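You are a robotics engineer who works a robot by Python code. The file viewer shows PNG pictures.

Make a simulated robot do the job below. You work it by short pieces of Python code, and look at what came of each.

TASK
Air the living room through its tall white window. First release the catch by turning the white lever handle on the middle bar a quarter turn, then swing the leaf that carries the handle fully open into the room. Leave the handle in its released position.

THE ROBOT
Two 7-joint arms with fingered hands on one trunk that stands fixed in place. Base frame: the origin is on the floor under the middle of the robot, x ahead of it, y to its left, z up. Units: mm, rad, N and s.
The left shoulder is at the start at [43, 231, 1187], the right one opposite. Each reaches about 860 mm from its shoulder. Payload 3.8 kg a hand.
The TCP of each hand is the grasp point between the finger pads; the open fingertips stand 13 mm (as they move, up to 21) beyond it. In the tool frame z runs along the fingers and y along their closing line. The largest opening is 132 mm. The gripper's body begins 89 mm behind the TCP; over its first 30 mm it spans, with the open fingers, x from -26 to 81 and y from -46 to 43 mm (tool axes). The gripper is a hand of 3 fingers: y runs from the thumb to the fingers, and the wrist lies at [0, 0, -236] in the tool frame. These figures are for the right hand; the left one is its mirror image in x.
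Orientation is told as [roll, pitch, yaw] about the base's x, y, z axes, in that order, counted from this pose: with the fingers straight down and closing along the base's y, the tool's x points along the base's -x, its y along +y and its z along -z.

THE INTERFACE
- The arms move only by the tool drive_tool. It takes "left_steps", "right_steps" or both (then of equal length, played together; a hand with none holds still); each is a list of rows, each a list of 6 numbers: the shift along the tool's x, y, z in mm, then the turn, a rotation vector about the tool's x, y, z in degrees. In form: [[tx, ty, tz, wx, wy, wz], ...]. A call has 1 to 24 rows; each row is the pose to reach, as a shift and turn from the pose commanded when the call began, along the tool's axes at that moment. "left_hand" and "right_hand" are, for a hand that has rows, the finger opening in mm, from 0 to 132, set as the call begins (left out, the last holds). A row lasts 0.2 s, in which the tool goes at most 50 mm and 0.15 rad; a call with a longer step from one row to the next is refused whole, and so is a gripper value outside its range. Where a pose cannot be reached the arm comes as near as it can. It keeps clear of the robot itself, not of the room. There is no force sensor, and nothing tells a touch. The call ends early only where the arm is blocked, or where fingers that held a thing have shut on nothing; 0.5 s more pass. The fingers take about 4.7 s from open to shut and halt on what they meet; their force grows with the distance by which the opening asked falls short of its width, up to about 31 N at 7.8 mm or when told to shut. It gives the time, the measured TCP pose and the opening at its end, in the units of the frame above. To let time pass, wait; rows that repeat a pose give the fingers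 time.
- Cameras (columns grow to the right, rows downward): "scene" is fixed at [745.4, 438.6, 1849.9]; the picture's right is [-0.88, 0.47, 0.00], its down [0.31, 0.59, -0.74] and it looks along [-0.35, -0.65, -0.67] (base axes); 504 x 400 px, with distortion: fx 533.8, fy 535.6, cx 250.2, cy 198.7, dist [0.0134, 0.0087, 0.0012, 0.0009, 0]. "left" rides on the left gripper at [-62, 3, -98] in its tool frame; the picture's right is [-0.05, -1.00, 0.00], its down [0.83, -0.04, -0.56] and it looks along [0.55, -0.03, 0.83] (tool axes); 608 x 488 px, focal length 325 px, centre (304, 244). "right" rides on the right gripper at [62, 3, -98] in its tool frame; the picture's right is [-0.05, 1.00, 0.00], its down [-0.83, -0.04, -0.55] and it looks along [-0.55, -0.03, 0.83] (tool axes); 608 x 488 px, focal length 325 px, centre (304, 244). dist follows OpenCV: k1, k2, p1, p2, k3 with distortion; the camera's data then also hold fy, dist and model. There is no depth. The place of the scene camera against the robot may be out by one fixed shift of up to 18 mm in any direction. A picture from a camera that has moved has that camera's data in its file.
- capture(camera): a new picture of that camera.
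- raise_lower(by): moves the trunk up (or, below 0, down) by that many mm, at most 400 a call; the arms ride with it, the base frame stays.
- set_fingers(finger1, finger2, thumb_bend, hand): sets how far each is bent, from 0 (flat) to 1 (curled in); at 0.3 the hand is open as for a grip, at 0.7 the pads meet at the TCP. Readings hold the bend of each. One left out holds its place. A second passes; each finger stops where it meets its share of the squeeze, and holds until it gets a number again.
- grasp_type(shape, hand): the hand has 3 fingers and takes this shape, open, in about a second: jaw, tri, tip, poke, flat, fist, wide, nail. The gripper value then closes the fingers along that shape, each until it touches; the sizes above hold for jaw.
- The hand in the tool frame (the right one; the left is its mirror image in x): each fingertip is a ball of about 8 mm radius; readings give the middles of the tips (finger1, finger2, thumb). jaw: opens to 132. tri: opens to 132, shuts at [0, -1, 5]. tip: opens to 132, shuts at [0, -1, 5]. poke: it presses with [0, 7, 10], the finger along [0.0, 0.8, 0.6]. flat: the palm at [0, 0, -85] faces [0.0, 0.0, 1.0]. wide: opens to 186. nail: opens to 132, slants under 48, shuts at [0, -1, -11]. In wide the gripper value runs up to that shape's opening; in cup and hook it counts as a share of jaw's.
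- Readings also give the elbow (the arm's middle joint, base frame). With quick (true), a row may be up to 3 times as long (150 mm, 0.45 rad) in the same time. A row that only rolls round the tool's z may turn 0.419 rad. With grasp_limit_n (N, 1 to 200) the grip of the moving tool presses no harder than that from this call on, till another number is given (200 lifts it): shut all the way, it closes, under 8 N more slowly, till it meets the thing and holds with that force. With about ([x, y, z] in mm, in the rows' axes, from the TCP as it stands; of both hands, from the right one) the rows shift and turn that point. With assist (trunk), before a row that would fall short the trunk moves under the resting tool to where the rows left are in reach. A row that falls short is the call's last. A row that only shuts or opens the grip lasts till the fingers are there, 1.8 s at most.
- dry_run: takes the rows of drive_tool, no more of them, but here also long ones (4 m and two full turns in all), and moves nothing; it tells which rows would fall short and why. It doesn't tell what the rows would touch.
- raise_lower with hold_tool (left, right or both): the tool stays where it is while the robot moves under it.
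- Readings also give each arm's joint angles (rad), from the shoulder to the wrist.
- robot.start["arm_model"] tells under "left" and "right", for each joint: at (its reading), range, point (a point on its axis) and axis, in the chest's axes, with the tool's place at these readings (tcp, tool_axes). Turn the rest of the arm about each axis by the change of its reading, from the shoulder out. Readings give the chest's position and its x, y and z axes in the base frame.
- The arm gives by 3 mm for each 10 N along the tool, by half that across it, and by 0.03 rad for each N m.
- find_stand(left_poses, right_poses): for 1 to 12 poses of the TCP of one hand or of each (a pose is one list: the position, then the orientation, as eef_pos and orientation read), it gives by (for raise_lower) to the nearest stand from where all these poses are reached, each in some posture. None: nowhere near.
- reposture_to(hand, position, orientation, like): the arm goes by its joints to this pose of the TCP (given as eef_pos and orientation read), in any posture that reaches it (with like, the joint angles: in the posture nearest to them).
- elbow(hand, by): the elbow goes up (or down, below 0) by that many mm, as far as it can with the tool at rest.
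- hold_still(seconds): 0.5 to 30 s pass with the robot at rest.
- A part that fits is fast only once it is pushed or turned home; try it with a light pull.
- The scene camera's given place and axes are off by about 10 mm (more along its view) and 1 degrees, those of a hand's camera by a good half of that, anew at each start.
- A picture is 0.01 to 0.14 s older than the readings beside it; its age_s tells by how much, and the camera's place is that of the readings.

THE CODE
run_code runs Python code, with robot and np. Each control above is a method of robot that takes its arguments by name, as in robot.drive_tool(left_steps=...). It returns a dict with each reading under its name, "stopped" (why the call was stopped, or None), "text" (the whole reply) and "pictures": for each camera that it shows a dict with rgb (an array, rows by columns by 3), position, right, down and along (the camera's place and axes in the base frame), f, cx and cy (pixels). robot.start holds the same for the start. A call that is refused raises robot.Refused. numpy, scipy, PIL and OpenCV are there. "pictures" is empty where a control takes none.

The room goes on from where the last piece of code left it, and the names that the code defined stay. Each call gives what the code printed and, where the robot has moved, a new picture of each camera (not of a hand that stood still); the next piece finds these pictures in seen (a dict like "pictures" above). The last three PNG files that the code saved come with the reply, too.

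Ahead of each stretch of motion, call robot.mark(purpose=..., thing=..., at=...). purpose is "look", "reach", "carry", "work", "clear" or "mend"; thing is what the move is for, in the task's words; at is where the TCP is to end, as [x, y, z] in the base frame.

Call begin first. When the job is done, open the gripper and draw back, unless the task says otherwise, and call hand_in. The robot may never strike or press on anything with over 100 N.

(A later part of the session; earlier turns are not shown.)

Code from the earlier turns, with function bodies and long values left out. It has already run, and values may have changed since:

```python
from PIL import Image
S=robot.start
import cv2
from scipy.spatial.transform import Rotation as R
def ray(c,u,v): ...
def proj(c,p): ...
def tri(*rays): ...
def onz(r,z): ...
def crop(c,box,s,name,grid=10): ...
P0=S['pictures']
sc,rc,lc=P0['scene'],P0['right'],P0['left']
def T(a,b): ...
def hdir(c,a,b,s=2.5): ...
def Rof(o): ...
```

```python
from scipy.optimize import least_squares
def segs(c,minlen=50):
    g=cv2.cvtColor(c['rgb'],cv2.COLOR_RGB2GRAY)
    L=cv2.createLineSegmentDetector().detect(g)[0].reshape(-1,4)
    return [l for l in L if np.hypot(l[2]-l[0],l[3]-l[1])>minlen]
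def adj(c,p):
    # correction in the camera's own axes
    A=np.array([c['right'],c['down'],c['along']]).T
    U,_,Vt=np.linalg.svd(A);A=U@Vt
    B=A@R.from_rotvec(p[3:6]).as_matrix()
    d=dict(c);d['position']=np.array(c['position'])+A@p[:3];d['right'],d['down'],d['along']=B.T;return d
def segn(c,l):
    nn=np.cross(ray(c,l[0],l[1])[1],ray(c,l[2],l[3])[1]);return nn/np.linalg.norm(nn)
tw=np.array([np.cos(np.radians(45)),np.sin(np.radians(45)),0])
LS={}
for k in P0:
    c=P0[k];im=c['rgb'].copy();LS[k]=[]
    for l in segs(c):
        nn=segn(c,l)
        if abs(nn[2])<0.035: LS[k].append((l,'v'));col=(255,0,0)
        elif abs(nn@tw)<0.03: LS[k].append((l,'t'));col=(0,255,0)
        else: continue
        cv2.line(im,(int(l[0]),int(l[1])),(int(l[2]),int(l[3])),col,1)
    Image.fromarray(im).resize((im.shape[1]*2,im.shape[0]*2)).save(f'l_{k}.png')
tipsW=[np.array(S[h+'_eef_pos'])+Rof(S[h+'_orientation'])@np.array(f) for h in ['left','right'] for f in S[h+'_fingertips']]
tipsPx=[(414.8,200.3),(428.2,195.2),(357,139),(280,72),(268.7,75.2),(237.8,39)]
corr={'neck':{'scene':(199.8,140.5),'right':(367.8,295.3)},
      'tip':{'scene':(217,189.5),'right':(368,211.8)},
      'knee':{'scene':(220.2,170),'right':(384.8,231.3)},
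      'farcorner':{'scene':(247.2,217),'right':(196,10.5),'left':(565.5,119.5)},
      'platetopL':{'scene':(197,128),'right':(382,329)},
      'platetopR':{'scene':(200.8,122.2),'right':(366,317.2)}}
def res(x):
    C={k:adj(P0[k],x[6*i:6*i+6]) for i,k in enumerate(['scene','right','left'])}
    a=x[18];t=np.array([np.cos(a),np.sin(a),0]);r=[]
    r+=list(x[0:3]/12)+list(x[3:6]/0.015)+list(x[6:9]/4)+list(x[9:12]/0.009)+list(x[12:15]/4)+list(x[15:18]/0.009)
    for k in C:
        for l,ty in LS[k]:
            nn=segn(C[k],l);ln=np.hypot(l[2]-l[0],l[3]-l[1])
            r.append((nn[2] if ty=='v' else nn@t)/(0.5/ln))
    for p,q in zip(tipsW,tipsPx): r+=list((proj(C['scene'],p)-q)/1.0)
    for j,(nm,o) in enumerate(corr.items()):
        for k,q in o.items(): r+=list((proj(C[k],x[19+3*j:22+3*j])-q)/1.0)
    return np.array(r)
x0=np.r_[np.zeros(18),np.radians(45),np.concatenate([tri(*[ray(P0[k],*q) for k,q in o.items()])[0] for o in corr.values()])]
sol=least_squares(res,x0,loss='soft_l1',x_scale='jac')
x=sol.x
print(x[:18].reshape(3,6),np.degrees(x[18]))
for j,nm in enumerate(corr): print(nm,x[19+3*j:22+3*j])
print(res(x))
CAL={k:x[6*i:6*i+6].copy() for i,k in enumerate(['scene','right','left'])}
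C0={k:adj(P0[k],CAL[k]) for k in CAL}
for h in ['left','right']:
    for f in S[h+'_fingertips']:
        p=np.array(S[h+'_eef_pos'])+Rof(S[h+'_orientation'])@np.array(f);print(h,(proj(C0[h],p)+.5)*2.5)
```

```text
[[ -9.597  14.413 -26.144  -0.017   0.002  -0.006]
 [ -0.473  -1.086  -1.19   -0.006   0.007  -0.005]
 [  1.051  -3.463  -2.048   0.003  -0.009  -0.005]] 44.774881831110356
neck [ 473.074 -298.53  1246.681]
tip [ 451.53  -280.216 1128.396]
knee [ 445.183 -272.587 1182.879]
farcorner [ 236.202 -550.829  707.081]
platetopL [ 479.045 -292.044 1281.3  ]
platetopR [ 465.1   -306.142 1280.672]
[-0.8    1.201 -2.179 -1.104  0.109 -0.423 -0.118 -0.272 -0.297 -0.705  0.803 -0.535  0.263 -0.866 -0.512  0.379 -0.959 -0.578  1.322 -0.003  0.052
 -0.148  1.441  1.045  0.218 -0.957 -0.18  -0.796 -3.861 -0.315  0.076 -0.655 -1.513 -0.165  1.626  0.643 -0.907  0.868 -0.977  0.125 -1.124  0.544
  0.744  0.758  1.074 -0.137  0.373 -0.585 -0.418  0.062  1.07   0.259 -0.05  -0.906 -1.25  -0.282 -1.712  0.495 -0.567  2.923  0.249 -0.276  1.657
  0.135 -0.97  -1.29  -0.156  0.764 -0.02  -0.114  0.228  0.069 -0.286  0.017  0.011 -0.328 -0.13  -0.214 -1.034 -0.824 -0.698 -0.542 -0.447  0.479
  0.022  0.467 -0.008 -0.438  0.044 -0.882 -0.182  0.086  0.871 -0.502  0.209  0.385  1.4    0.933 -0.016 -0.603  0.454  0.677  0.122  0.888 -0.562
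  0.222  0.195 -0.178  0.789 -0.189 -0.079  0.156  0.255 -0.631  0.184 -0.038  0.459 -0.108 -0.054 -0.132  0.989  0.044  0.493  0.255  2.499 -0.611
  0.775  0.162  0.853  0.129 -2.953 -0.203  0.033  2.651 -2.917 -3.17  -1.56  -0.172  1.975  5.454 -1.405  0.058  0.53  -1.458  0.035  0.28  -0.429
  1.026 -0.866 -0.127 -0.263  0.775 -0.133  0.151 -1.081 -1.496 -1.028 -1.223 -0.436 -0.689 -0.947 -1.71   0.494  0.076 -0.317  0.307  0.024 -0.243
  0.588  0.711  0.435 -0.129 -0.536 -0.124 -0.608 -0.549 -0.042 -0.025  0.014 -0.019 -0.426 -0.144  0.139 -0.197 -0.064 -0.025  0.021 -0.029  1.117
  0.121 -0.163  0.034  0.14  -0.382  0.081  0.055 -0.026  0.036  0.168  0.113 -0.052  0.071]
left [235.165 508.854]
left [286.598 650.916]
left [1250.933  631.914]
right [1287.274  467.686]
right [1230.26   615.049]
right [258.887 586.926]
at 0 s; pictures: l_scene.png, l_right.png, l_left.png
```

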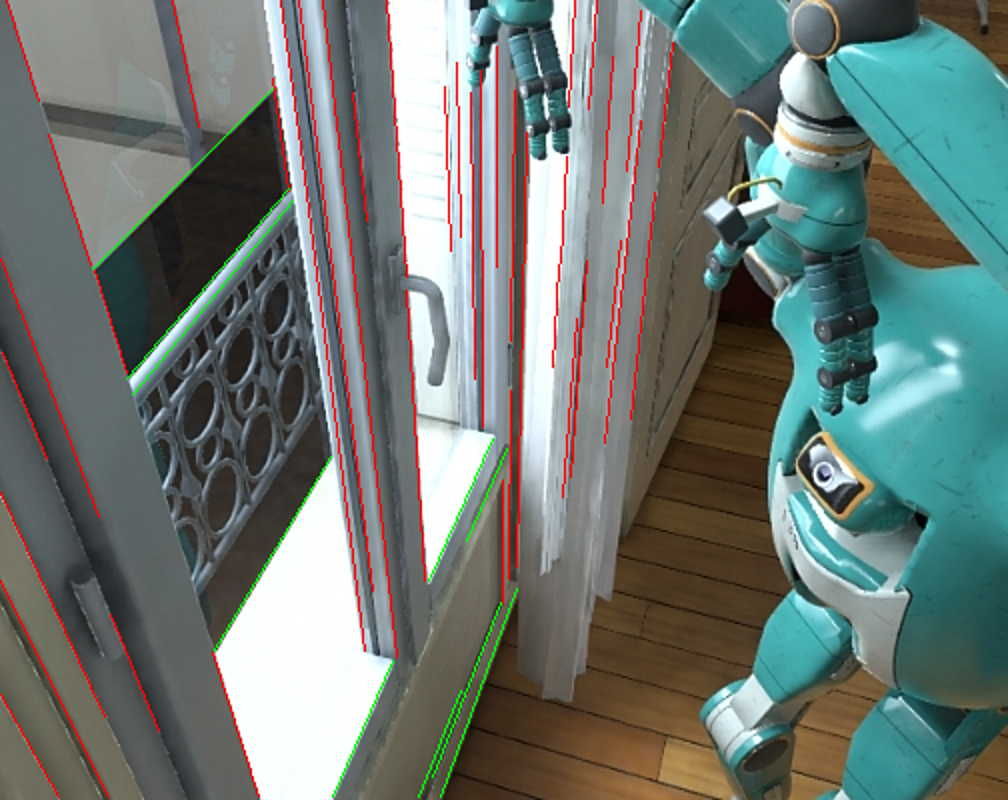

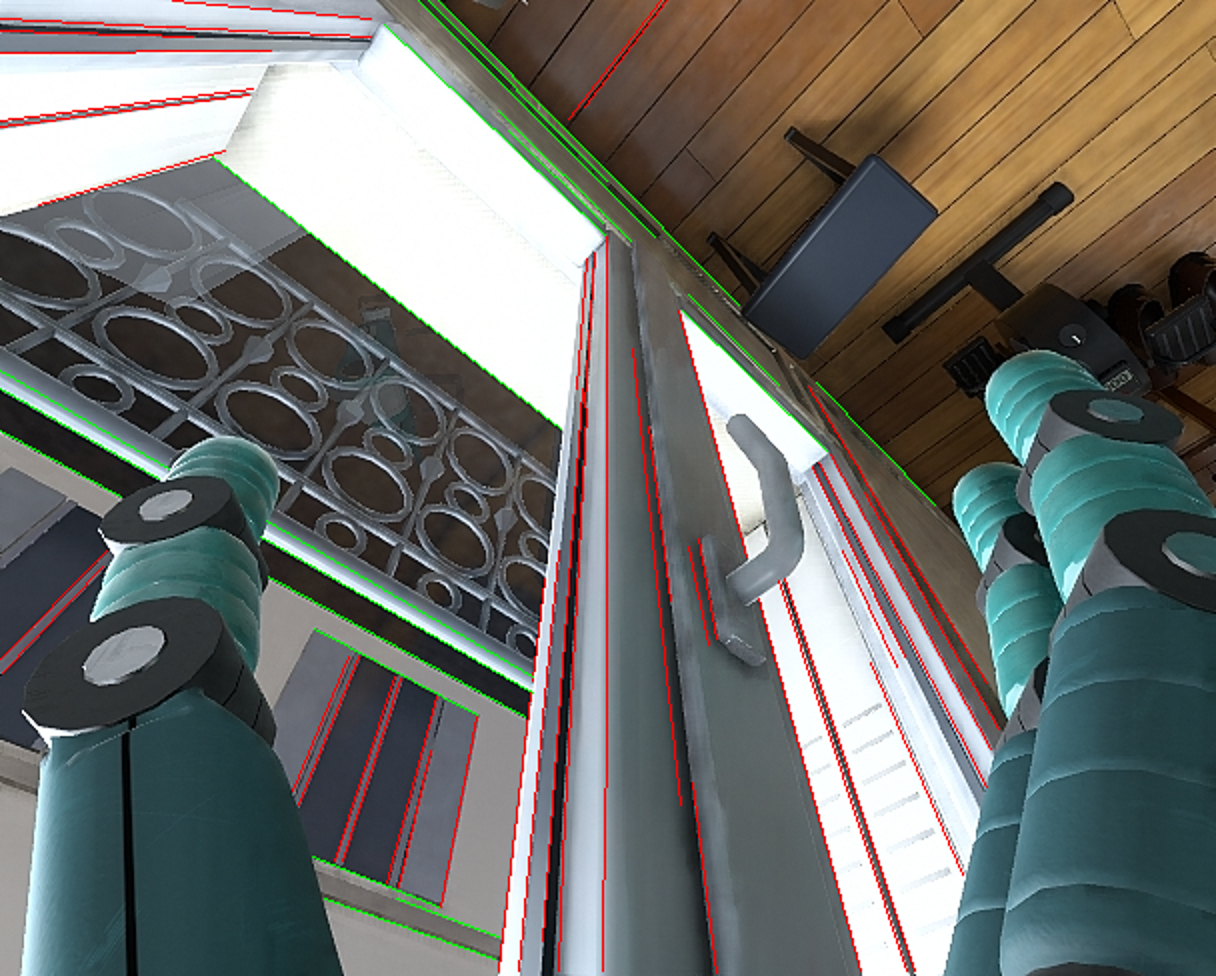

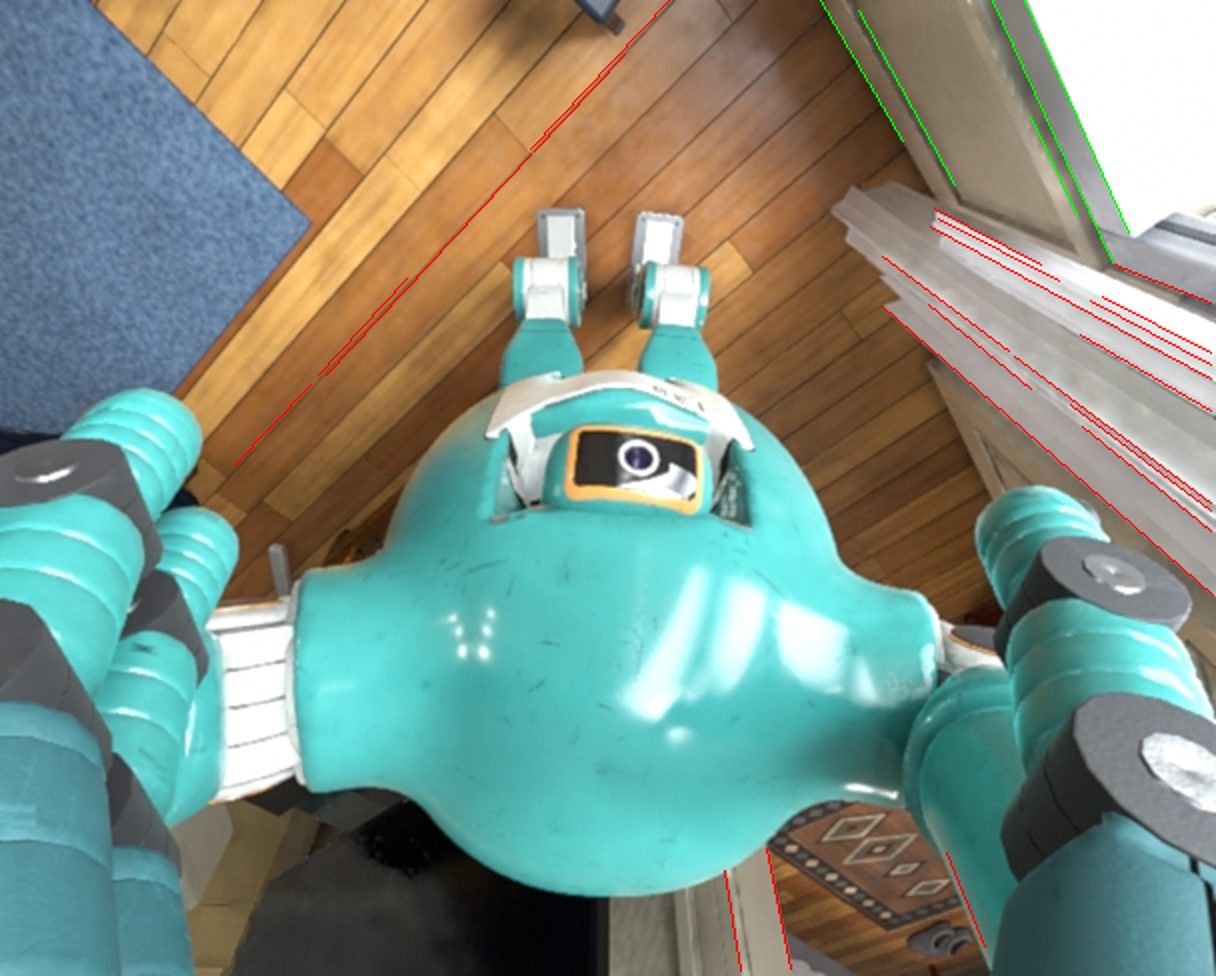

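```python
a=np.radians(44.9);tw=np.array([np.cos(a),np.sin(a),0]);nw=np.array([-np.sin(a),np.cos(a),0]);ez=np.array([0,0,1.])
W=np.array([tw,nw,ez])
def onn(r,n): o,d=r; return o+d*(n-o@nw)/(d@nw)
for j,nm in enumerate(corr): print(nm,W@x[19+3*j:22+3*j])
print('R hinge bottom',W@tri(ray(C0['scene'],254,192.5),ray(C0['left'],590,149))[0])
for n in (-550,-560,-570,-580):
    print(n,'R',W@onn(ray(C0['scene'],254.3,172),n),W@onn(ray(C0['scene'],254,192),n),'L',W@onn(ray(C0['scene'],40.5,287),n),W@onn(ray(C0['scene'],55.5,325),n))
for z in (700,707):
  for q in [(196,10.5),(302,118),(413.5,225.5)]: print('corner',W@onz(ray(C0['right'],*q),z))
  for q in [(247.2,217),(196.3,330)]: print('corner sc',W@onz(ray(C0['scene'],*q),z))
print('stool',[W@onz(ray(C0['right'],u/2.5,v/2.5),0) for u,v in [(985,165),(890,295)]])
print('skirt',[W@onz(ray(C0['right'],u/2.5,v/2.5),0) for u,v in [(555,0),(1180,640)]],W@onz(ray(C0['scene'],645/2.5,775/2.5),0))
print('curtain',[W@onz(ray(C0['scene'],u/2.5,v/2.5),20) for u,v in [(648,835),(715,875),(765,748)]])
print('scene cam',W@C0['scene']['position'])
```

```text
neck [ 124.374 -545.39  1246.681]
tip [ 122.04  -517.21  1128.396]
knee [ 122.929 -507.327 1182.879]
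farcorner [-221.503 -556.902  707.081]
platetopL [ 133.181 -545.01  1281.3  ]
platetopR [ 113.352 -545.153 1280.672]
R hinge bottom [-307.57  -565.594  730.35 ]
-550 R [-255.033 -550.     860.589] [-254.922 -550.     782.86 ] L [ 583.736 -550.    1370.492] [ 585.186 -550.    1297.516]
-560 R [-288.665 -560.     830.758] [-288.552 -560.     750.702] L [ 575.219 -560.    1355.93 ] [ 576.712 -560.    1280.768]
-570 R [-322.298 -570.     800.927] [-322.181 -570.     718.544] L [ 566.702 -570.    1341.367] [ 568.239 -570.    1264.021]
-580 R [-355.931 -580.     771.096] [-355.81  -580.     686.386] L [ 558.185 -580.    1326.804] [ 559.765 -580.    1247.273]
corner [-222.833 -557.789  700.   ]
corner [  59.151 -565.619  700.   ]
corner [ 474.272 -566.63   700.   ]
corner sc [-227.667 -562.405  700.   ]
corner sc [ 189.774 -563.469  700.   ]
corner [-221.322 -556.661  707.   ]
corner [  58.085 -564.42   707.   ]
corner [ 469.411 -565.422  707.   ]
corner sc [-221.036 -560.31   707.   ]
corner sc [ 193.879 -561.366  707.   ]
stool [array([ 301.359, -292.099,    0.   ]), array([ 337.19, -527.79,    0.  ])]
skirt [array([-321.637, -580.492,    0.   ]), array([1363.24 , -586.492,    0.   ])] [-387.546 -564.835    0.   ]
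curtain [array([-267.367, -523.954,   20.   ]), array([-231.135, -405.135,   20.   ]), array([-486.647, -385.169,   20.   ])]
scene cam [ 868.171 -216.038 1856.825]
at 0 s; pictures: none, as the robot has not moved
```

```python
AM=S['arm_model']
def fk(h,q,st=None):
    st=st or S
    m=AM[h];Rm=np.eye(3);p=np.zeros(3);pts=[]
    for i in range(7):
        pt=np.array(m['point'][i]);ax=np.array(m['axis'][i]);ax=ax/np.linalg.norm(ax)
        pts.append(Rm@pt+p)
        Ri=R.from_rotvec(ax*(q[i]-m['at'][i])).as_matrix()
        p=p+Rm@(pt-Ri@pt);Rm=Rm@Ri
    Cx=np.array(st['chest axes']).T;c=np.array(st['chest position'])
    return c+Cx@(Rm@np.array(m['tcp'])+p),Cx@Rm@np.array(m['tool_axes']).T,[c+Cx@k for k in pts]
print(fk('left',S['left_joint angles']))
def ik(h,p,M,q0,w=0.5,st=None):
    rg=np.array(AM[h]['range']);q0=np.clip(q0,rg[:,0]+.021,rg[:,1]-.021)
    def f(q):
        a,B,_=fk(h,q,st);return np.r_[a-p,300*R.from_matrix(B@M.T).as_rotvec(),w*(q-q0)]
    s=least_squares(f,q0,bounds=(rg[:,0]+.02,rg[:,1]-.02));return s.x,np.linalg.norm(s.fun[:6])
neck=W.T@np.array([123.5,-545.4,1246.7]);hinge=W.T@np.array([566,-568,0.])
def rot(ax,deg): return R.from_rotvec(np.array(ax)*np.radians(deg)).as_matrix()
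def grip(pitch,yaw,r=66,depth=8):
    z=-nw;y=tw;M=np.array([np.cross(y,z),y,z]).T
    M=rot(ez,yaw)@rot(tw,pitch)@M
    g=neck+nw*38-ez*r
    return g+M[:,2]*depth,M
def turned(pM,deg): Q=rot(-nw,deg);return neck+Q@(pM[0]-neck),Q@pM[1]
def swung(pM,deg): Q=rot(-ez,deg);return hinge+Q@(pM[0]-hinge),Q@pM[1]
print(hinge,grip(35,0),turned(grip(35,0),90))
for pitch,yaw in [(0,0),(20,0),(35,0),(45,0),(0,-45),(20,-30),(20,-45),(30,-20),(30,-35),(40,-20),(40,-35)]:
    g=grip(pitch,yaw);q=np.array(S['left_joint angles']);out=[]
    for nm,pm in [('g',g),('t45',turned(g,45)),('t90',turned(g,90))]+[(f's{a}',swung(turned(g,90),a)) for a in (20,45,70,90,100,110)]:
        q,e=ik('left',*pm,q);out.append(f'{nm}:{e:.0f}/{q[3]:.1f}/{q[5]:.1f}')
    print(pitch,yaw,' '.join(out))
```

```text
(array([ 304.244,   18.457, 1357.342]), array([[-1.   , -0.001,  0.001],
       [-0.001,  1.   , -0.   ],
       [-0.001, -0.   , -1.   ]]), [array([  25.772,  173.1  , 1154.03 ]), array([  43.43 ,  230.602, 1187.794]), array([ 100.522,  250.822, 1263.243]), array([ 234.634,  269.268, 1446.186]), array([ 268.2  ,  198.012, 1507.381]), array([ 304.09 ,   18.564, 1593.741]), array([ 304.066,   18.609, 1538.71 ])])
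[801.855  -2.814   0.   ] (array([ 450.265, -276.878, 1176.111]), array([[-0.405,  0.708,  0.578],
       [ 0.406,  0.706, -0.58 ],
       [-0.819,  0.   , -0.574]])) (array([ 500.266, -227.052, 1246.7  ]), array([[ 0.175,  0.   ,  0.985],
       [ 0.985,  0.   , -0.175],
       [-0.   ,  1.   , -0.   ]]))
0 0 g:17/1.8/1.0 t45:32/1.9/1.0 t90:14/1.9/1.0 s20:0/2.2/0.5 s45:0/2.0/-0.7 s70:0/1.0/-1.8 s90:141/0.8/-2.0 s100:224/0.8/-2.0 s110:304/0.7/-2.0
20 0 g:0/1.8/1.0 t45:0/1.8/1.1 t90:0/1.8/1.2 s20:0/2.3/1.2 s45:0/2.3/-0.1 s70:0/1.4/-1.4 s90:72/0.6/-2.0 s100:155/0.6/-2.0 s110:237/0.5/-2.0
35 0 g:0/1.6/0.9 t45:0/1.6/1.2 t90:0/1.6/1.3 s20:0/2.3/1.3 s45:0/2.5/0.3 s70:0/1.7/-1.0 s90:22/0.4/-2.0 s100:105/0.4/-2.0 s110:188/0.4/-2.0
45 0 g:0/1.4/1.0 t45:0/1.4/1.2 t90:0/1.4/1.4 s20:0/2.3/1.4 s45:15/2.5/1.3 s70:99/2.2/1.6 s90:203/1.7/2.0 s100:258/1.5/2.0 s110:314/1.3/2.0
0 -45 g:0/1.5/0.4 t45:0/1.5/0.8 t90:0/1.3/1.2 s20:0/1.8/1.2 s45:56/1.9/2.0 s70:217/1.9/2.0 s90:363/1.7/2.0 s100:432/1.5/2.0 s110:492/1.3/2.0
20 -30 g:0/1.7/0.5 t45:0/1.6/0.8 t90:0/1.5/1.1 s20:0/2.1/0.9 s45:23/2.2/1.4 s70:176/2.0/2.0 s90:311/1.7/2.0 s100:376/1.5/2.0 s110:436/1.3/2.0
20 -45 g:0/1.5/0.6 t45:0/1.4/1.0 t90:0/1.2/1.3 s20:0/1.9/1.1 s45:27/2.1/1.7 s70:194/2.1/2.0 s90:345/1.9/2.0 s100:418/1.7/2.0 s110:486/1.5/2.0
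30 -20 g:0/1.6/0.7 t45:0/1.6/1.0 t90:0/1.5/1.2 s20:0/2.2/1.0 s45:0/2.3/0.3 s70:0/1.6/-1.2 s90:38/0.5/-2.0 s100:119/0.4/-2.0 s110:199/0.4/-2.0
30 -35 g:0/1.5/0.6 t45:0/1.4/1.0 t90:0/1.3/1.2 s20:0/2.1/1.0 s45:0/2.2/0.9 s70:170/2.1/2.0 s90:312/1.8/2.0 s100:381/1.7/2.0 s110:446/1.5/2.0
40 -20 g:0/1.5/0.8 t45:0/1.4/1.1 t90:0/1.4/1.3 s20:0/2.2/1.2 s45:0/2.5/0.3 s70:7/1.7/-0.9 s90:6/0.3/-2.0 s100:88/0.3/-2.0 s110:169/0.3/-2.0
40 -35 g:0/1.4/0.8 t45:0/1.3/1.2 t90:0/1.2/1.4 s20:0/2.1/1.2 s45:0/2.4/0.6 s70:49/1.6/-0.9 s90:0/0.4/-1.9 s100:76/0.3/-2.0 s110:154/0.2/-2.0
at 0 s; pictures: none, as the robot has not moved
```

```python
def rows_from(base,poses):
    p0,M0=base
    return [list(map(float,np.r_[M0.T@(p-p0),np.degrees(R.from_matrix(M0.T@M).as_rotvec())])) for p,M in poses]
CMD={h:(np.array(S[h+'_eef_pos']),Rof(S[h+'_orientation'])) for h in ['left','right']}
def seq(g):
    pre=(g[0]-g[1][:,2]*80,g[1])
    return [pre,g]+[turned(g,a) for a in (30,60,90)]+[swung(turned(g,90),a) for a in range(10,121,10)]
r=robot.dry_run(left_steps=rows_from(CMD['left'],seq(grip(35,-45))))
print(r)
```

```text
{'stopped': None, 'text': 'left hand would fall short: row 10, 15, 16, 17 (row 10: joint 7 at its end (1 is at the shoulder); short by 21.0 mm and 0.052 rad; no clear posture reaches the last pose from here; with assist the robot looks for a place from which the rows are in reach)\nleft fingertips at the last pose, as now bent (base frame): [[701.0, 362.0, 1287.0], [715.0, 345.0, 1296.0], [810.0, 381.0, 1187.0]]', 'left hand would fall short': 'row 10, 15, 16, 17 (row 10: joint 7 at its end (1 is at the shoulder); short by 21.0 mm and 0.052 rad; no clear posture reaches the last pose from here; with assist the robot looks for a place from which the rows are in reach)', 'left fingertips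 at the last pose, as now bent (base frame)': [[701.0, 362.0, 1287.0], [715.0, 345.0, 1296.0], [810.0, 381.0, 1187.0]], 'pictures': {}}
at 0 s; pictures: scene
```

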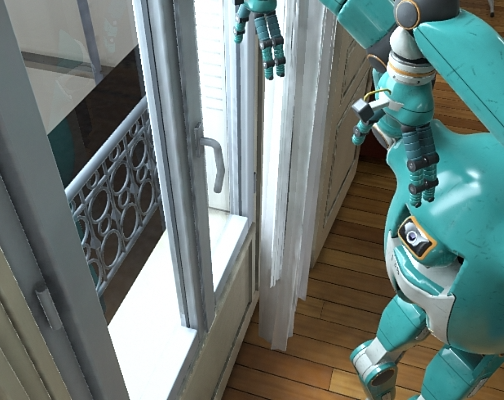

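```python
import time
def seq2(g,angs=(10,20,30,38,45,52,60,70,80,85,90,95,100,105,110)):
    pre=(g[0]-g[1][:,2]*80,g[1])
    return [pre,g]+[turned(g,a) for a in (30,60,90)]+[swung(turned(g,90),a) for a in angs],['pre','g','t30','t60','t90']+[f's{a}' for a in angs]
import re
def dry(h,poses,names=None,base=None):
    r=robot.dry_run(**{h+'_steps':rows_from(base or CMD[h],poses)})
    s=r.get(h+' hand would fall short')
    if not s: return r['text'].split('\n')[0]
    if names:
        head=s.split('(')[0]
        return str([names[int(k)-1] for k in re.findall(r'\d+',head)])+' '+s[len(head):]
    return s
t0=time.time()
for pitch,yaw in [(0,0),(0,-20),(0,-45),(0,-60),(15,0),(15,-20),(15,-45),(15,-60),(30,0),(30,-20),(30,-60),(40,0),(40,-20),(40,-60)]:
    ps,nm=seq2(grip(pitch,yaw))
    print(pitch,yaw,dry('left',ps,nm)[:260])
print(time.time()-t0)
```

```text
0 0 ['pre', 'g', 't30', 't60', 't90', 's10', 's20', 's30', 's38', 's45', 's80', 's85', 's90', 's95', 's100', 's105', 's110'] (row 1: joint 5 at its end (1 is at the shoulder); short by 14.0 mm and 0.07 rad; no clear posture reaches the last pose from here; with as
0 -20 ['s45', 's80', 's85', 's90', 's95', 's100', 's105', 's110'] (row 10: joint 1, 5 at its end (1 is at the shoulder); short by 43.0 mm and 5.672 rad; no clear posture reaches the last pose from here; with assist the robot looks for a place from which the rows are
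0 -45 ['t90', 's10', 's20', 's30', 's38', 's45', 's52', 's60', 's70', 's80', 's85', 's90', 's95', 's100', 's105', 's110'] (row 5: joint 1, 5 at its end (1 is at the shoulder); short by 14.0 mm and 0.227 rad; no clear posture reaches the last pose from here; with ass
0 -60 ['s38', 's80', 's85', 's90', 's95', 's100', 's105', 's110'] (row 9: joint 6, 7 at its end (1 is at the shoulder); short by 25.0 mm and 0.07 rad; no clear posture reaches the last pose from here; with assist the robot looks for a place from which the rows are i
15 0 ['s10', 's20', 's30', 's38', 's60', 's70', 's80', 's85', 's90', 's95', 's100', 's105', 's110'] (row 6: joint 5 at its end (1 is at the shoulder); short by 12.0 mm and 0.035 rad; no clear posture reaches the last pose from here; with assist the robot looks for 
15 -20 ['s60', 's80', 's85', 's90', 's95', 's100', 's105', 's110'] (row 12: joint 1, 3, 5 at its end (1 is at the shoulder); short by 52.0 mm and 5.969 rad; no clear posture reaches the last pose from here; with assist the robot looks for a place from which the rows 
15 -45 ['s45', 's85', 's90', 's95', 's100', 's105', 's110'] (row 10: joint 7 at its end (1 is at the shoulder); short by 33.0 mm and 0.105 rad; no clear posture reaches the last pose from here; with assist the robot looks for a place from which the rows are in reach)
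15 -60 ['s45', 's52', 's90', 's95', 's100', 's105', 's110'] (row 10: joint 7 at its end (1 is at the shoulder); short by 40.0 mm and 0.122 rad; no clear posture reaches the last pose from here; with assist the robot looks for a place from which the rows are in reach)
30 0 ['pre', 'g', 't30', 't60', 't90', 's10', 's20', 's30', 's38', 's45', 's52', 's60', 's70', 's80', 's85', 's90', 's95', 's100', 's105', 's110'] (row 1: the arm would meet the other arm; short by 146.0 mm and 0.628 rad; no clear posture reaches the last pose from
30 -20 ['s45', 's52', 's60', 's70', 's80', 's85', 's90', 's95', 's100', 's105', 's110'] (row 10: joint 1 at its end (1 is at the shoulder); short by 5.0 mm and 0.017 rad; no clear posture reaches the last pose from here; with assist the robot looks for a place from w
30 -60 ['s45', 's52', 's60', 's95', 's100', 's105', 's110'] (row 10: joint 7 at its end (1 is at the shoulder); short by 11.0 mm and 0.035 rad; no clear posture reaches the last pose from here; with assist the robot looks for a place from which the rows are in reach)
40 0 ['pre', 'g', 't30', 't60', 't90', 's10', 's20', 's30', 's38', 's45', 's52', 's60', 's70', 's80', 's85', 's90', 's95', 's100', 's105', 's110'] (row 1: the arm would meet the other arm; short by 133.0 mm and 0.506 rad; no clear posture reaches the last pose from
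40 -20 ['s52', 's60', 's70', 's80', 's85', 's90', 's95', 's100', 's105', 's110'] (row 11: joint 7 at its end (1 is at the shoulder); short by 6.0 mm and 0.017 rad; no clear posture reaches the last pose from here; with assist the robot looks for a place from which th
40 -60 ['t90', 's10', 's52', 's60', 's95', 's100', 's105', 's110'] (row 5: the arm would meet the other arm; short by 18.0 mm and 0.297 rad; no clear posture reaches the last pose from here; with assist the robot looks for a place from which the rows are in reach)
27.28778076171875
at 0 s; pictures: scene
```

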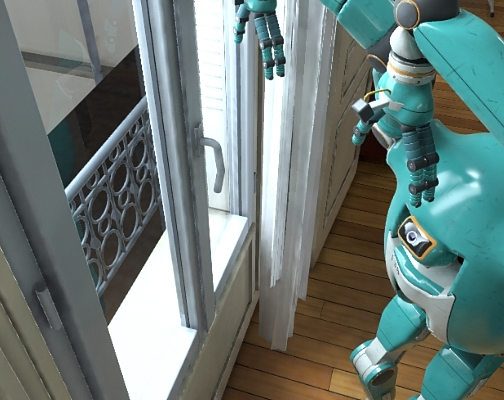

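```python
def _rodr(ax,th):
    K=np.array([[0,-ax[2],ax[1]],[ax[2],0,-ax[0]],[-ax[1],ax[0],0]]);return np.eye(3)+np.sin(th)*K+(1-np.cos(th))*K@K
MOD={h:(np.array(AM[h]['point']),np.array(AM[h]['axis'])/np.linalg.norm(AM[h]['axis'],axis=1)[:,None],np.array(AM[h]['at']),np.array(AM[h]['tcp']),np.array(AM[h]['tool_axes']).T,np.array(AM[h]['range'])) for h in AM}
def fkJ(h,q,st=None):
    st=st or S
    P,A,at,tcp,TA,rg=MOD[h];Rm=np.array(st['chest axes']).T;p=np.array(st['chest position'],float);pts=[];axs=[]
    for i in range(7):
        pts.append(Rm@P[i]+p);axs.append(Rm@A[i]);Ri=_rodr(A[i],q[i]-at[i]);p=p+Rm@(P[i]-Ri@P[i]);Rm=Rm@Ri
    e=Rm@tcp+p;pts=np.array(pts);axs=np.array(axs)
    return e,Rm@TA,np.r_[np.cross(axs,e-pts).T,300*axs.T],pts
def ik2(h,p,M,q,st=None,it=40,cen=0.0):
    rg=MOD[h][5];q=np.array(q,float)
    for k in range(it):
        e,B,J,_=fkJ(h,q,st);err=np.r_[p-e,300*cv2.Rodrigues(M@B.T)[0].ravel()]
        if np.linalg.norm(err)<.3 and not cen: break
        Ji=J.T@np.linalg.inv(J@J.T+25*np.eye(6));dq=Ji@err
        if cen:
            gq=1/np.maximum(q-rg[:,0],.05)**2-1/np.maximum(rg[:,1]-q,.05)**2
            d=(np.eye(7)-Ji@J)@gq*cen;d*=min(1,.05/(np.abs(d).max()+1e-9))
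            if k<it-4:dq+=d
        dq*=min(1,.4/(np.abs(dq).max()+1e-9));q=np.clip(q+dq,rg[:,0]+.01,rg[:,1]-.01)
    return q,np.linalg.norm(err)
rng=np.random.default_rng(0)
def sols(h,pm,n=40,st=None):
    rg=MOD[h][5];out=[]
    for i in range(n):
        q,e=ik2(h,*pm,rng.uniform(rg[:,0],rg[:,1]),st)
        if e<1: out.append(q)
    return sorted(out,key=lambda q:(q[5]>0,q[0]))
g=grip(15,-20)
for nm,pm in [('g',g),('t90',turned(g,90))]+[(a,swung(turned(g,90),a)) for a in (25,45,60,75)]:
    print(nm,pm[0],pm[0]-236*pm[1][:,2])
    for q in sols('left',pm)[::2]: print('   ',q,fkJ('left',q)[3][3].round())
```

```text
g [ 448.893 -279.246 1178.629] [ 352.914  -72.477 1239.711]
    [ 1.217 -0.391 -0.249  1.755  0.366 -1.368  1.464] [249.  53. 989.]
    [ 1.217 -0.391 -0.249  1.755  0.366 -1.368  1.464] [249.  53. 989.]
    [ 1.567  0.23  -0.788  1.775  0.672 -0.971  2.181] [ 362.  189. 1094.]
    [ 1.732  0.374 -0.992  1.782  0.693 -0.817  2.423] [ 374.  214. 1155.]
    [ 2.245  0.533 -1.587  1.792  0.404 -0.475 -2.992] [ 343.  217. 1316.]
    [ 2.504  0.488 -1.885  1.789 -0.011 -0.414 -2.316] [ 301.  187. 1379.]
    [ 2.906  0.219 -2.368  1.774 -0.604 -0.603 -1.219] [ 201.   95. 1436.]
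    [ 1.218 -0.391 -0.248  1.754 -2.775  1.368 -1.678] [249.  53. 989.]
    [ 1.488  0.139 -0.686  1.771 -2.5    1.052 -1.085] [ 350.  170. 1065.]
    [ 1.626  0.288 -0.862  1.778 -2.456  0.914 -0.872] [ 368.  200. 1116.]
t90 [ 498.982 -229.331 1244.057] [ 304.51  -120.712 1322.023]
    [ 1.535 -0.391 -0.273  1.65  -0.206 -1.646  0.283] [ 276.   28. 1064.]
    [ 1.535 -0.391 -0.273  1.65  -0.206 -1.646  0.283] [ 276.   28. 1064.]
    [ 1.535 -0.391 -0.273  1.65  -0.206 -1.646  0.283] [ 276.   28. 1064.]
    [ 1.539 -0.378 -0.284  1.65  -0.192 -1.649  0.298] [ 279.   31. 1065.]
    [ 2.219  0.398 -1.235  1.682  0.755 -1.301  1.365] [ 342.  176. 1307.]
    [ 2.38   0.44  -1.425  1.685  0.856 -1.165  1.503] [ 318.  177. 1352.]
    [ 2.772  0.404 -1.884  1.682  1.03  -0.802  1.815] [ 235.  148. 1435.]
    [ 2.703  0.425 -1.802  1.683 -2.137  0.872 -1.384] [ 252.  156. 1424.]
25 [ 431.628  -80.108 1244.057] [ 301.281  100.521 1322.023]
    [ 1.383  0.143 -0.147  2.229  0.731 -1.8    0.284] [ 345.  194. 1041.]
    [ 1.723  0.903 -0.747  2.249  1.032 -1.089  0.845] [ 340.  375. 1210.]
    [ 1.818  0.981 -0.871  2.253  1.038 -0.986  0.917] [ 328.  387. 1240.]
    [ 2.078  1.106 -1.193  2.262  1.011 -0.766  1.091] [ 297.  399. 1305.]
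    [ 1.445  0.425 -0.315  2.233 -2.258  1.575 -2.642] [ 361.  270. 1083.]
    [ 1.89   1.026 -0.961  2.256 -2.105  0.918 -2.175] [ 320.  393. 1260.]
45 [ 427.52    51.178 1244.057] [ 366.812  265.496 1322.023]
    [-0.851  2.254  1.466  1.987  2.852 -0.501 -0.955] [ 166.  487. 1307.]
    [-0.309  2.342  0.829  2.001 -2.852 -0.5   -1.428] [ 144.  462. 1359.]
    [-0.256  2.363  0.761  2.004 -2.777 -0.511 -1.492] [ 141.  457. 1366.]
    [ 1.214  1.036 -0.16   2.108  1.807 -1.105 -0.105] [ 279.  458. 1111.]
    [ 1.306  0.211  0.389  2.114  1.335 -1.997 -0.105] [ 341.  238. 1025.]
    [ 1.69   1.526 -0.948  2.134  2.364 -0.574 -0.499] [ 205.  508. 1253.]
    [-1.142  2.26   1.797  1.987 -0.525  0.541  2.372] [ 177.  493. 1282.]
    [-0.444  2.304  0.994  1.995  0.116  0.487  1.857] [ 150.  471. 1344.]
    [-0.147  2.421  0.614  2.009  0.54   0.546  1.505] [ 134.  444. 1383.]
    [ 2.31   1.585 -1.706  2.143 -0.319  0.443  2.21 ] [ 177.  497. 1317.]
    [ 2.585  1.554 -2.042  2.137 -0.054  0.423  1.955] [ 166.  486. 1344.]
    [ 2.949 -0.055  2.522  2.122  1.821  1.997  0.828] [ 183.   50. 1418.]
    [ 2.957  1.408 -2.536  2.121  0.51   0.478  1.434] [ 147.  454. 1398.]
60 [ 454.249  146.224 1244.057] [ 451.08   368.951 1322.023]
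    [-0.252  2.556  0.339  1.582 -2.509 -1.255 -1.885] [ 163.  416. 1389.]
    [-1.142  2.274  1.653  1.552 -0.11   1.117  1.791] [ 182.  491. 1278.]
    [-0.424  2.399  0.674  1.571  0.384  1.161  1.438] [ 166.  453. 1353.]
    [-0.336  2.46   0.52   1.576  0.49   1.194  1.36 ] [ 164.  439. 1369.]
    [-0.253  2.556  0.339  1.581  0.633  1.255  1.256] [ 163.  416. 1389.]
    [ 1.252  1.317 -0.384  1.703 -0.637  1.227  2.265] [ 234.  503. 1167.]
    [ 1.459  1.484 -0.757  1.715 -0.396  1.121  2.066] [ 210.  513. 1219.]
    [ 1.566  1.525 -0.914  1.72  -0.319  1.098  1.998] [ 204.  513. 1236.]
    [ 2.535  1.532 -2.191  1.721  0.157  1.066  1.55 ] [ 176.  485. 1338.]
75 [ 504.667  231.113 1244.057] [ 559.252  447.07  1322.023]
    [ 1.439  0.932 -0.082  0.994  2.218 -1.997 -1.042] [ 317.  418. 1149.]
    [ 1.486  1.084 -0.417  0.997  2.47  -1.877 -1.168] [ 298.  444. 1176.]
    [ 2.412  1.146 -2.556  1.    -2.637 -1.814 -1.934] [ 264.  407. 1348.]
    [ 1.463  1.035 -0.303  0.995 -0.755  1.914  2.018] [ 305.  436. 1166.]
    [ 1.841  1.295 -1.316  1.012 -0.151  1.737  1.646] [ 268.  460. 1255.]
    [ 1.934  1.304 -1.498  1.013 -0.063  1.73   1.585] [ 265.  457. 1269.]
at 0 s; pictures: none, as the robot has not moved
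```

```python
def smooth(u): u=np.clip(u,0,1);return u*u*(3-2*u)
def plan(pitch,y0,y1,a0=45,a1=90,amax=112,r=62):
    P=[('g',grip(pitch,y0,r))]+[(f't{a}',turned(grip(pitch,y0,r),a)) for a in range(10,91,10)]
    for a in range(4,amax+1,4):
        P.append((f's{a}',swung(turned(grip(pitch,y0+(y1-y0)*smooth((a-a0)/(a1-a0)),r),90),a)))
    return P
for pitch,y0,y1 in [(30,-30,-30),(30,-30,-65),(35,-35,-70)]:
    print(pitch,y0,y1);q=np.array([1.567,0.23,-0.788,1.775,0.672,-0.971,2.181])
    for i,(nm,pm) in enumerate(plan(pitch,y0,y1)):
        q,e=ik2('left',*pm,q,it=40 if i==0 else 10,cen=0.02)
        if i%3==0 or i>30: print('  ',nm,q,round(e),fkJ('left',q)[3][3].round(),(pm[0]-236*pm[1][:,2]).round())
```

```text
30 -30 -30
   g [ 1.846  0.354 -0.919  1.557  1.287 -0.928  1.905] 0 [ 372.  198. 1193.] [ 395.  -81. 1299.]
   t30 [ 2.078  0.372 -1.065  1.502  1.257 -1.135  1.711] 0 [ 357.  180. 1265.] [ 367. -109. 1341.]
   t60 [ 2.276  0.322 -1.207  1.45   1.16  -1.323  1.513] 0 [ 331.  148. 1317.] [ 328. -148. 1358.]
   t90 [ 2.423  0.234 -1.342  1.416  1.002 -1.484  1.305] 0 [ 301.  111. 1345.] [ 288. -188. 1345.]
   s12 [ 2.332  0.552 -1.26   1.902  0.992 -1.44   1.306] 0 [ 324.  216. 1351.] [ 261.  -77. 1345.]
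   s24 [ 2.166  0.875 -1.11   2.219  1.041 -1.299  1.134] 0 [ 323.  328. 1324.] [ 257.   37. 1345.]
   s36 [ 1.846  1.189 -0.812  2.341  1.264 -1.076  0.718] 0 [ 287.  437. 1263.] [ 277.  149. 1345.]
   s48 [ 1.436  1.408 -0.462  2.233  1.758 -0.903  0.028] 0 [ 225.  505. 1212.] [ 321.  255. 1345.]
   s60 [ 1.151  1.335 -0.158  1.935  2.124 -1.151 -0.581] 0 [ 218.  514. 1159.] [ 385.  350. 1345.]
   s72 [ 1.235  1.208 -0.153  1.49   2.25  -1.538 -0.972] 0 [ 251.  490. 1148.] [ 467.  429. 1345.]
   s84 [ 1.707  1.17  -0.809  0.748  2.517 -1.887 -1.52 ] 0 [ 293.  442. 1230.] [ 564.  489. 1345.]
   s88 [ 1.97   0.901 -1.103  0.045  2.519 -1.997 -1.816] 30 [ 337.  351. 1271.] [ 599.  504. 1345.]
   s92 [ 1.98   0.903 -1.057  0.045  2.484 -1.997 -1.817] 80 [ 336.  351. 1275.] [ 635.  517. 1345.]
   s96 [ 1.988  0.9   -1.019  0.045  2.457 -1.997 -1.817] 111 [ 335.  350. 1278.] [ 672.  527. 1345.]
   s100 [ 1.997  0.896 -0.987  0.045  2.436 -1.997 -1.817] 142 [ 335.  348. 1281.] [ 709.  535. 1345.]
   s104 [ 2.005  0.89  -0.958  0.045  2.417 -1.997 -1.816] 174 [ 334.  346. 1284.] [ 747.  540. 1345.]
   s108 [ 2.014  0.884 -0.93   0.045  2.401 -1.997 -1.814] 206 [ 334.  344. 1287.] [ 785.  543. 1345.]
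   s112 [ 2.021  0.876 -0.904  0.045  2.387 -1.997 -1.813] 239 [ 334.  341. 1289.] [ 823.  543. 1345.]
30 -30 -65
   g [ 1.846  0.354 -0.919  1.557  1.287 -0.928  1.905] 0 [ 372.  198. 1193.] [ 395.  -81. 1299.]
   t30 [ 2.078  0.372 -1.065  1.502  1.257 -1.135  1.711] 0 [ 357.  180. 1265.] [ 367. -109. 1341.]
   t60 [ 2.276  0.322 -1.207  1.45   1.16  -1.323  1.513] 0 [ 331.  148. 1317.] [ 328. -148. 1358.]
   t90 [ 2.423  0.234 -1.342  1.416  1.002 -1.484  1.305] 0 [ 301.  111. 1345.] [ 288. -188. 1345.]
   s12 [ 2.332  0.552 -1.26   1.902  0.992 -1.44   1.306] 0 [ 324.  216. 1351.] [ 261.  -77. 1345.]
   s24 [ 2.166  0.875 -1.11   2.219  1.041 -1.299  1.134] 0 [ 323.  328. 1324.] [ 257.   37. 1345.]
   s36 [ 1.846  1.189 -0.812  2.341  1.264 -1.076  0.718] 0 [ 287.  437. 1263.] [ 277.  149. 1345.]
   s48 [ 1.444  1.406 -0.466  2.231  1.759 -0.912  0.027] 0 [ 225.  505. 1213.] [ 321.  254. 1347.]
   s60 [ 1.297  1.368 -0.271  1.926  2.075 -1.236 -0.58 ] 0 [ 224.  509. 1187.] [ 380.  333. 1371.]
   s72 [ 1.492  1.349 -0.449  1.56   2.135 -1.561 -1.073] 0 [ 241.  494. 1214.] [ 444.  383. 1404.]
   s84 [ 1.861  1.318 -0.96   1.11   2.208 -1.711 -1.652] 0 [ 258.  463. 1270.] [ 512.  425. 1423.]
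   s88 [ 2.     1.247 -1.191  0.875  2.277 -1.767 -1.876] 0 [ 273.  439. 1290.] [ 540.  441. 1425.]
   s92 [ 2.128  1.052 -1.5    0.419  2.417 -1.909 -2.18 ] 0 [ 306.  382. 1309.] [ 571.  457. 1426.]
   s96 [ 2.119  1.065 -1.506  0.445  2.444 -1.868 -2.233] 33 [ 305.  386. 1306.] [ 603.  472. 1426.]
   s100 [ 2.105  1.062 -1.476  0.445  2.442 -1.859 -2.276] 60 [ 306.  386. 1304.] [ 637.  485. 1426.]
   s104 [ 2.094  1.058 -1.444  0.445  2.435 -1.858 -2.313] 89 [ 307.  386. 1302.] [ 672.  495. 1426.]
   s108 [ 2.086  1.052 -1.414  0.445  2.425 -1.858 -2.345] 119 [ 309.  385. 1300.] [ 707.  503. 1426.]
   s112 [ 2.079  1.044 -1.384  0.445  2.413 -1.859 -2.376] 149 [ 310.  383. 1299.] [ 742.  509. 1426.]
35 -35 -70
   g [ 1.906  0.345 -0.935  1.442  1.492 -0.973  1.707] 0 [ 369.  189. 1211.] [ 414.  -88. 1315.]
   t30 [ 2.143  0.34  -1.088  1.375  1.415 -1.189  1.561] 0 [ 349.  165. 1282.] [ 379. -123. 1360.]
   t60 [ 2.341  0.269 -1.237  1.316  1.284 -1.377  1.399] 0 [ 317.  127. 1329.] [ 333. -168. 1374.]
   t90 [ 2.484  0.162 -1.377  1.279  1.099 -1.535  1.223] 0 [ 284.   87. 1351.] [ 289. -212. 1354.]
   s12 [ 2.413  0.498 -1.31   1.818  1.086 -1.498  1.27 ] 0 [ 310.  193. 1369.] [ 257. -101. 1354.]
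   s24 [ 2.272  0.826 -1.181  2.173  1.101 -1.383  1.137] 0 [ 315.  306. 1350.] [ 248.   14. 1354.]
   s36 [ 1.979  1.159 -0.91   2.343  1.244 -1.188  0.771] 0 [ 289.  420. 1290.] [ 264.  129. 1354.]
   s48 [ 1.556  1.413 -0.541  2.276  1.637 -0.983  0.143] 0 [ 228.  499. 1231.] [ 303.  237. 1355.]
   s60 [ 1.348  1.439 -0.333  2.002  1.998 -1.179 -0.532] 0 [ 211.  515. 1206.] [ 359.  318. 1377.]
   s72 [ 1.459  1.393 -0.418  1.667  2.058 -1.484 -1.051] 0 [ 228.  502. 1215.] [ 420.  373. 1405.]
   s84 [ 1.723  1.355 -0.752  1.264  2.09  -1.636 -1.6  ] 0 [ 248.  479. 1250.] [ 487.  420. 1420.]
   s88 [ 1.833  1.308 -0.905  1.069  2.123 -1.683 -1.798] 0 [ 261.  463. 1265.] [ 514.  438. 1422.]
   s92 [ 1.969  1.216 -1.114  0.783  2.195 -1.753 -2.028] 0 [ 280.  434. 1285.] [ 545.  456. 1422.]
   s96 [ 2.14   0.843 -1.349  0.045  2.192 -1.997 -2.485] 7 [ 333.  320. 1309.] [ 578.  473. 1422.]
   s100 [ 2.125  0.888 -1.349  0.045  2.239 -1.997 -2.483] 44 [ 329.  335. 1307.] [ 611.  488. 1422.]
   s104 [ 2.123  0.886 -1.338  0.045  2.246 -1.997 -2.52 ] 75 [ 329.  335. 1307.] [ 646.  500. 1422.]
   s108 [ 2.123  0.881 -1.319  0.045  2.242 -1.997 -2.553] 106 [ 330.  333. 1307.] [ 682.  509. 1422.]
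   s112 [ 2.124  0.875 -1.298  0.045  2.232 -1.997 -2.585] 136 [ 330.  331. 1308.] [ 718.  517. 1422.]
at 0 s; pictures: none, as the robot has not moved
```

```python
def ori(M): return [float(v) for v in R.from_matrix(M@np.diag([-1,1,-1.])).as_euler('xyz')]
def pl(pm): return [float(v) for v in pm[0]]+ori(pm[1])
for pitch,yaw,a in [(30,-30,84),(30,-30,92),(30,-30,100),(35,0,92),(35,30,92),(35,30,100),(30,-65,100)]:
    r=robot.find_stand(left_poses=[pl(swung(turned(grip(pitch,yaw),90),a))]);print(pitch,yaw,a,r['text'])
q0=np.array(S['left_joint angles'])
g=grip(20,-25);pre=(g[0]-130*g[1][:,2],g[1])
q1,e=ik2('left',*pre,[1.567,0.23,-0.788,1.775,0.672,-0.971,2.181],cen=.02);print(q1,e,pre[0])
for s in np.linspace(0,1,11):
    e,B,_,pts=fkJ('left',q0+(q1-q0)*s);print(round(s,1),e.round(),'n',round(e@nw),B[:,2],pts[5].round(),pts[3].round())
```

```text
30 -30 84 by: None
30 -30 92 by: None
30 -30 100 by: None
35 0 92 by: None
35 30 92 by: None
35 30 100 by: None
30 -65 100 by: None
[ 1.612  0.589 -0.672  2.081  1.088 -1.064  2.165] 9.62808217466274e-12 [ 406.617 -164.44  1222.426]
0.0 [ 304.   18. 1357.] n -202 [ 0.001 -0.    -1.   ] [ 304.   19. 1594.] [ 235.  269. 1446.]
0.1 [ 271.  -58. 1335.] n -233 [-0.215 -0.274 -0.937] [ 322.    6. 1557.] [ 261.  268. 1425.]
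0.2 [ 231. -120. 1344.] n -248 [-0.44  -0.501 -0.745] [ 335.   -2. 1520.] [ 285.  268. 1401.]
0.3 [ 204. -165. 1379.] n -261 [-0.591 -0.669 -0.451] [ 343.   -7. 1485.] [ 306.  268. 1375.]
0.4 [ 204. -193. 1424.] n -281 [-0.611 -0.782 -0.122] [ 348.   -8. 1453.] [ 325.  270. 1346.]
0.5 [ 234. -209. 1460.] n -313 [-0.491 -0.856  0.161] [ 350.   -7. 1422.] [ 341.  273. 1316.]
0.6 [ 286. -216. 1471.] n -355 [-0.268 -0.906  0.326] [ 349.   -2. 1394.] [ 353.  276. 1283.]
0.7 [ 344. -217. 1447.] n -396 [-0.011 -0.942  0.335] [ 347.    6. 1368.] [ 362.  280. 1250.]
0.8 [ 391. -210. 1391.] n -425 [ 0.204 -0.959  0.195] [ 343.   16. 1345.] [ 368.  285. 1215.]
0.9 [ 413. -194. 1311.] n -429 [ 0.321 -0.946 -0.052] [ 337.   29. 1323.] [ 370.  290. 1181.]
1.0 [ 407. -164. 1222.] n -403 [ 0.32  -0.884 -0.342] [ 331.   45. 1303.] [ 368.  296. 1145.]
at 0 s; pictures: scene
```

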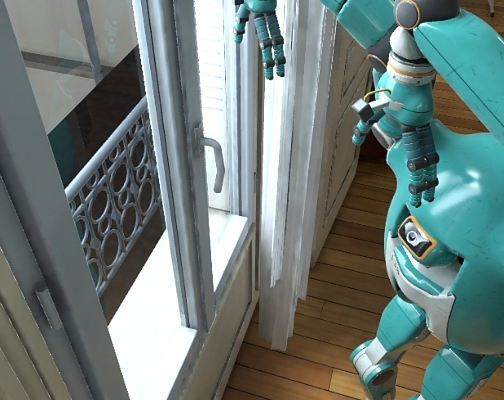

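```python
for z in (0,300,450,600):
    print(z,'stool top',[(W@onz(ray(C0['right'],u/2.5,v/2.5),z))[:2].round() for u,v in [(1095,193),(1172,268),(1005,445),(930,390)]])
print('stool corner',W@tri(ray(C0['right'],1095/2.5,193/2.5),ray(C0['left'],752/2.5,28/2.5))[0],W@onz(ray(C0['left'],775/2.5,38/2.5),0))
print('bike bar',[(W@onz(ray(C0['right'],u/2.5,v/2.5),25)).round() for u,v in [(1120,410),(1325,245)]], (W@onz(ray(C0['right'],1400/2.5,475/2.5),300)).round())
# stile section from the sill corner
for q in [(302,118),(296.5,126),(290.5,133),(413.5,225.5),(407.5,231),(400,241)]: print(q,W@onz(ray(C0['right'],*q),705))
def flip(pm): return pm[0],pm[1]@np.diag([-1,-1,1.])
def interp(a,b,n,ease=False):
    rv=R.from_matrix(b[1]@a[1].T).as_rotvec()
    us=[(i+1)/n for i in range(n)]
    if ease: us=[smooth(u) for u in us]
    return [(a[0]+(b[0]-a[0])*u,R.from_rotvec(rv*u).as_matrix()@a[1]) for u in us]
for pitch,yaw in [(0,-20),(10,-20),(20,-25),(20,-15),(25,-30)]:
    g=flip(grip(pitch,yaw));pre=(g[0]-110*g[1][:,2],g[1])
    q1,e=ik2('left',*pre,[1.8,0.6,-0.9,2.0,-2.0,1.0,2.18],cen=.02)
    way=[fkJ('left',q0+(q1-q0)*s)[:2] for s in (.25,.5,.75)]
    ps,nm=seq2(g,(10,20,30,38,45,52,60,65,70,75,80))
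    print(pitch,yaw,q1,np.degrees(R.from_matrix(g[1]@CMD['left'][1].T).as_rotvec()),[w[0].round() for w in way])
    print('   ',dry('left',interp(CMD['left'],pre,5)+ps,list('abcde')+nm)[:250])
```

```text
0 stool top [array([ 464., -197.]), array([ 657., -174.]), array([ 704., -564.]), array([ 516., -591.])]
300 stool top [array([ 357., -245.]), array([ 511., -227.]), array([ 548., -538.]), array([ 398., -559.])]
450 stool top [array([ 304., -270.]), array([ 437., -254.]), array([ 470., -524.]), array([ 340., -543.])]
600 stool top [array([ 250., -294.]), array([ 364., -281.]), array([ 392., -511.]), array([ 281., -527.])]
stool corner [ 319.478 -261.566  404.79 ] [ 303.902 -283.189    0.   ]
bike bar [array([ 792., -376.,   25.]), array([798.,  11.,  25.])] [1041. -151.  300.]
(302, 118) [  58.389 -564.763  705.   ]
(296.5, 126) [  60.927 -586.021  705.   ]
(290.5, 133) [  61.198 -606.938  705.   ]
(413.5, 225.5) [ 470.8   -565.767  705.   ]
(407.5, 231) [ 473.008 -587.654  705.   ]
(400, 241) [ 484.209 -622.235  705.   ]
0 -20 [ 1.045  0.135 -0.533  2.219 -2.636  1.049  1.872] [-87.32   55.613  87.035] [array([ 389.,  -55., 1204.]), array([ 397., -146., 1101.]), array([ 376., -215., 1103.])]
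    ['s75', 's80'] (row 20: joint 6 at its end (1 is at the shoulder); short by 14.0 mm and 0.035 rad; no clear posture reaches the last pose from here; it does with the tool turned by [-0.105, -0.14, 0.489] rad about the base axes; with assist the robot
10 -20 [ 1.386  0.397 -0.65   2.188 -2.476  1.107  2.221] [-78.225  49.821  92.917] [array([ 390.,  -37., 1240.]), array([ 424., -107., 1158.]), array([ 418., -172., 1142.])]
    ['s80'] (row 21: joint 6 at its end (1 is at the shoulder); short by 18.0 mm and 0.052 rad; no clear posture reaches the last pose from here; it does with the tool turned by [0.262, -0.262, 0.367] rad about the base axes; with assist the robot looks 
20 -25 [ 1.678  0.608 -0.782  2.036 -2.072  0.966  2.212] [-66.047  46.234  93.992] [array([ 380.,  -34., 1273.]), array([ 423.,  -93., 1212.]), array([ 432., -151., 1191.])]
    ['t60', 's45', 's52', 's60', 's65', 's70', 's75', 's80'] (row 9: joint 1 at its end (1 is at the shoulder); short by 26.0 mm and 0.419 rad; another posture of the arm reaches the last pose; with assist the robot looks for a place from which the rows 
20 -15 [ 1.672  0.459 -0.738  2.123 -2.331  1.262  2.438] [-71.753  41.414 102.137] [array([ 380.,  -27., 1264.]), array([ 420.,  -88., 1198.]), array([ 421., -153., 1178.])]
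    every row is in reach
25 -30 [ 1.827  0.693 -0.898  1.904 -1.76   0.849  2.02 ] [-58.797  45.104  91.947] [array([ 373.,  -37., 1288.]), array([ 417.,  -94., 1237.]), array([ 433., -147., 1214.])]
    every row is in reach
at 0 s; pictures: scene
```

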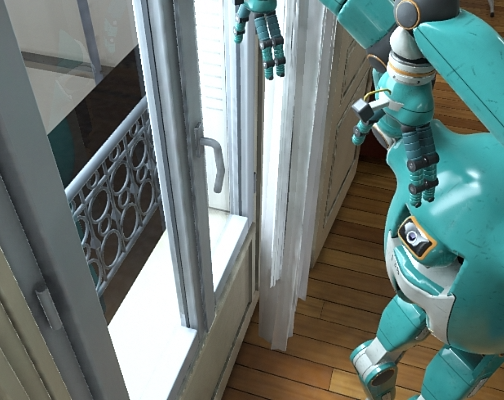

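```python
def prof(n,ramp=2):
    v=np.array([min(1,(i+1)/(ramp+1),(n-i)/(ramp+1)) for i in range(n)]);return np.cumsum(v)/v.sum()
def lerp(a,b,u):
    rv=R.from_matrix(b[1]@a[1].T).as_rotvec();return a[0]+(b[0]-a[0])*u,R.from_rotvec(rv*u).as_matrix()@a[1]
LOG=[]
def go(left=None,right=None,**kw):
    a={}
    if left: a['left_steps']=rows_from(CMD['left'],left)
    if right: a['right_steps']=rows_from(CMD['right'],right)
    r=robot.drive_tool(**a,**kw);LOG.append(r)
    for h,ps in (('left',left),('right',right)):
        if ps:
            CMD[h]=ps[-1];m=(np.array(r[h+'_eef_pos']),Rof(r[h+'_orientation']))
            print(h,'at',m[0],'err',m[0]-ps[-1][0],np.degrees(R.from_matrix(m[1]@ps[-1][1].T).as_rotvec()),'w',r[h+'_gripper_width'],'q',r[h+'_joint angles'],'elbow',r[h+'_elbow'],'tips',r[h+'_fingertips'])
            if r['stopped']: CMD[h]=m
    print('stopped',r['stopped'],'clock',r['clock'],'chest',r['chest position'])
    return r
PITCH,YAW=18,-20
g=flip(grip(PITCH,YAW));pre=(g[0]-95*g[1][:,2],g[1])
path=[lerp(CMD['left'],pre,u) for u in prof(19)]
print(dry('left',path))
ps,nm=seq2(g,(10,20,30,38,45,52,60,65,70,75))
print(dry('left',interp(CMD['left'],pre,7)+ps,list('abcdefg')+nm))
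if 'every row' in dry('left',path):
    robot.mark(purpose='reach',thing='white lever handle',at=[float(v) for v in g[0]])
    r1=go(left=path,left_hand=60)
```

```text
every row is in reach
every row is in reach
left at [ 408.3 -195.8 1208.7] err [-2.502  1.386  1.116] [-0.279 -0.129 -0.079] w 59.1 q [2.812, 0.668, -2.131, 2.079, -0.325, -0.407, 1.312] elbow [231.1, 233.5, 1454.3] tips [[-12.4, 37.9, 5.3], [11.8, 37.6, 4.7], [0.2, -39.6, 3.7]]
stopped None clock 4.2 chest [5.0, -0.2, 1160.2]
at 4 s; pictures: scene, left
```

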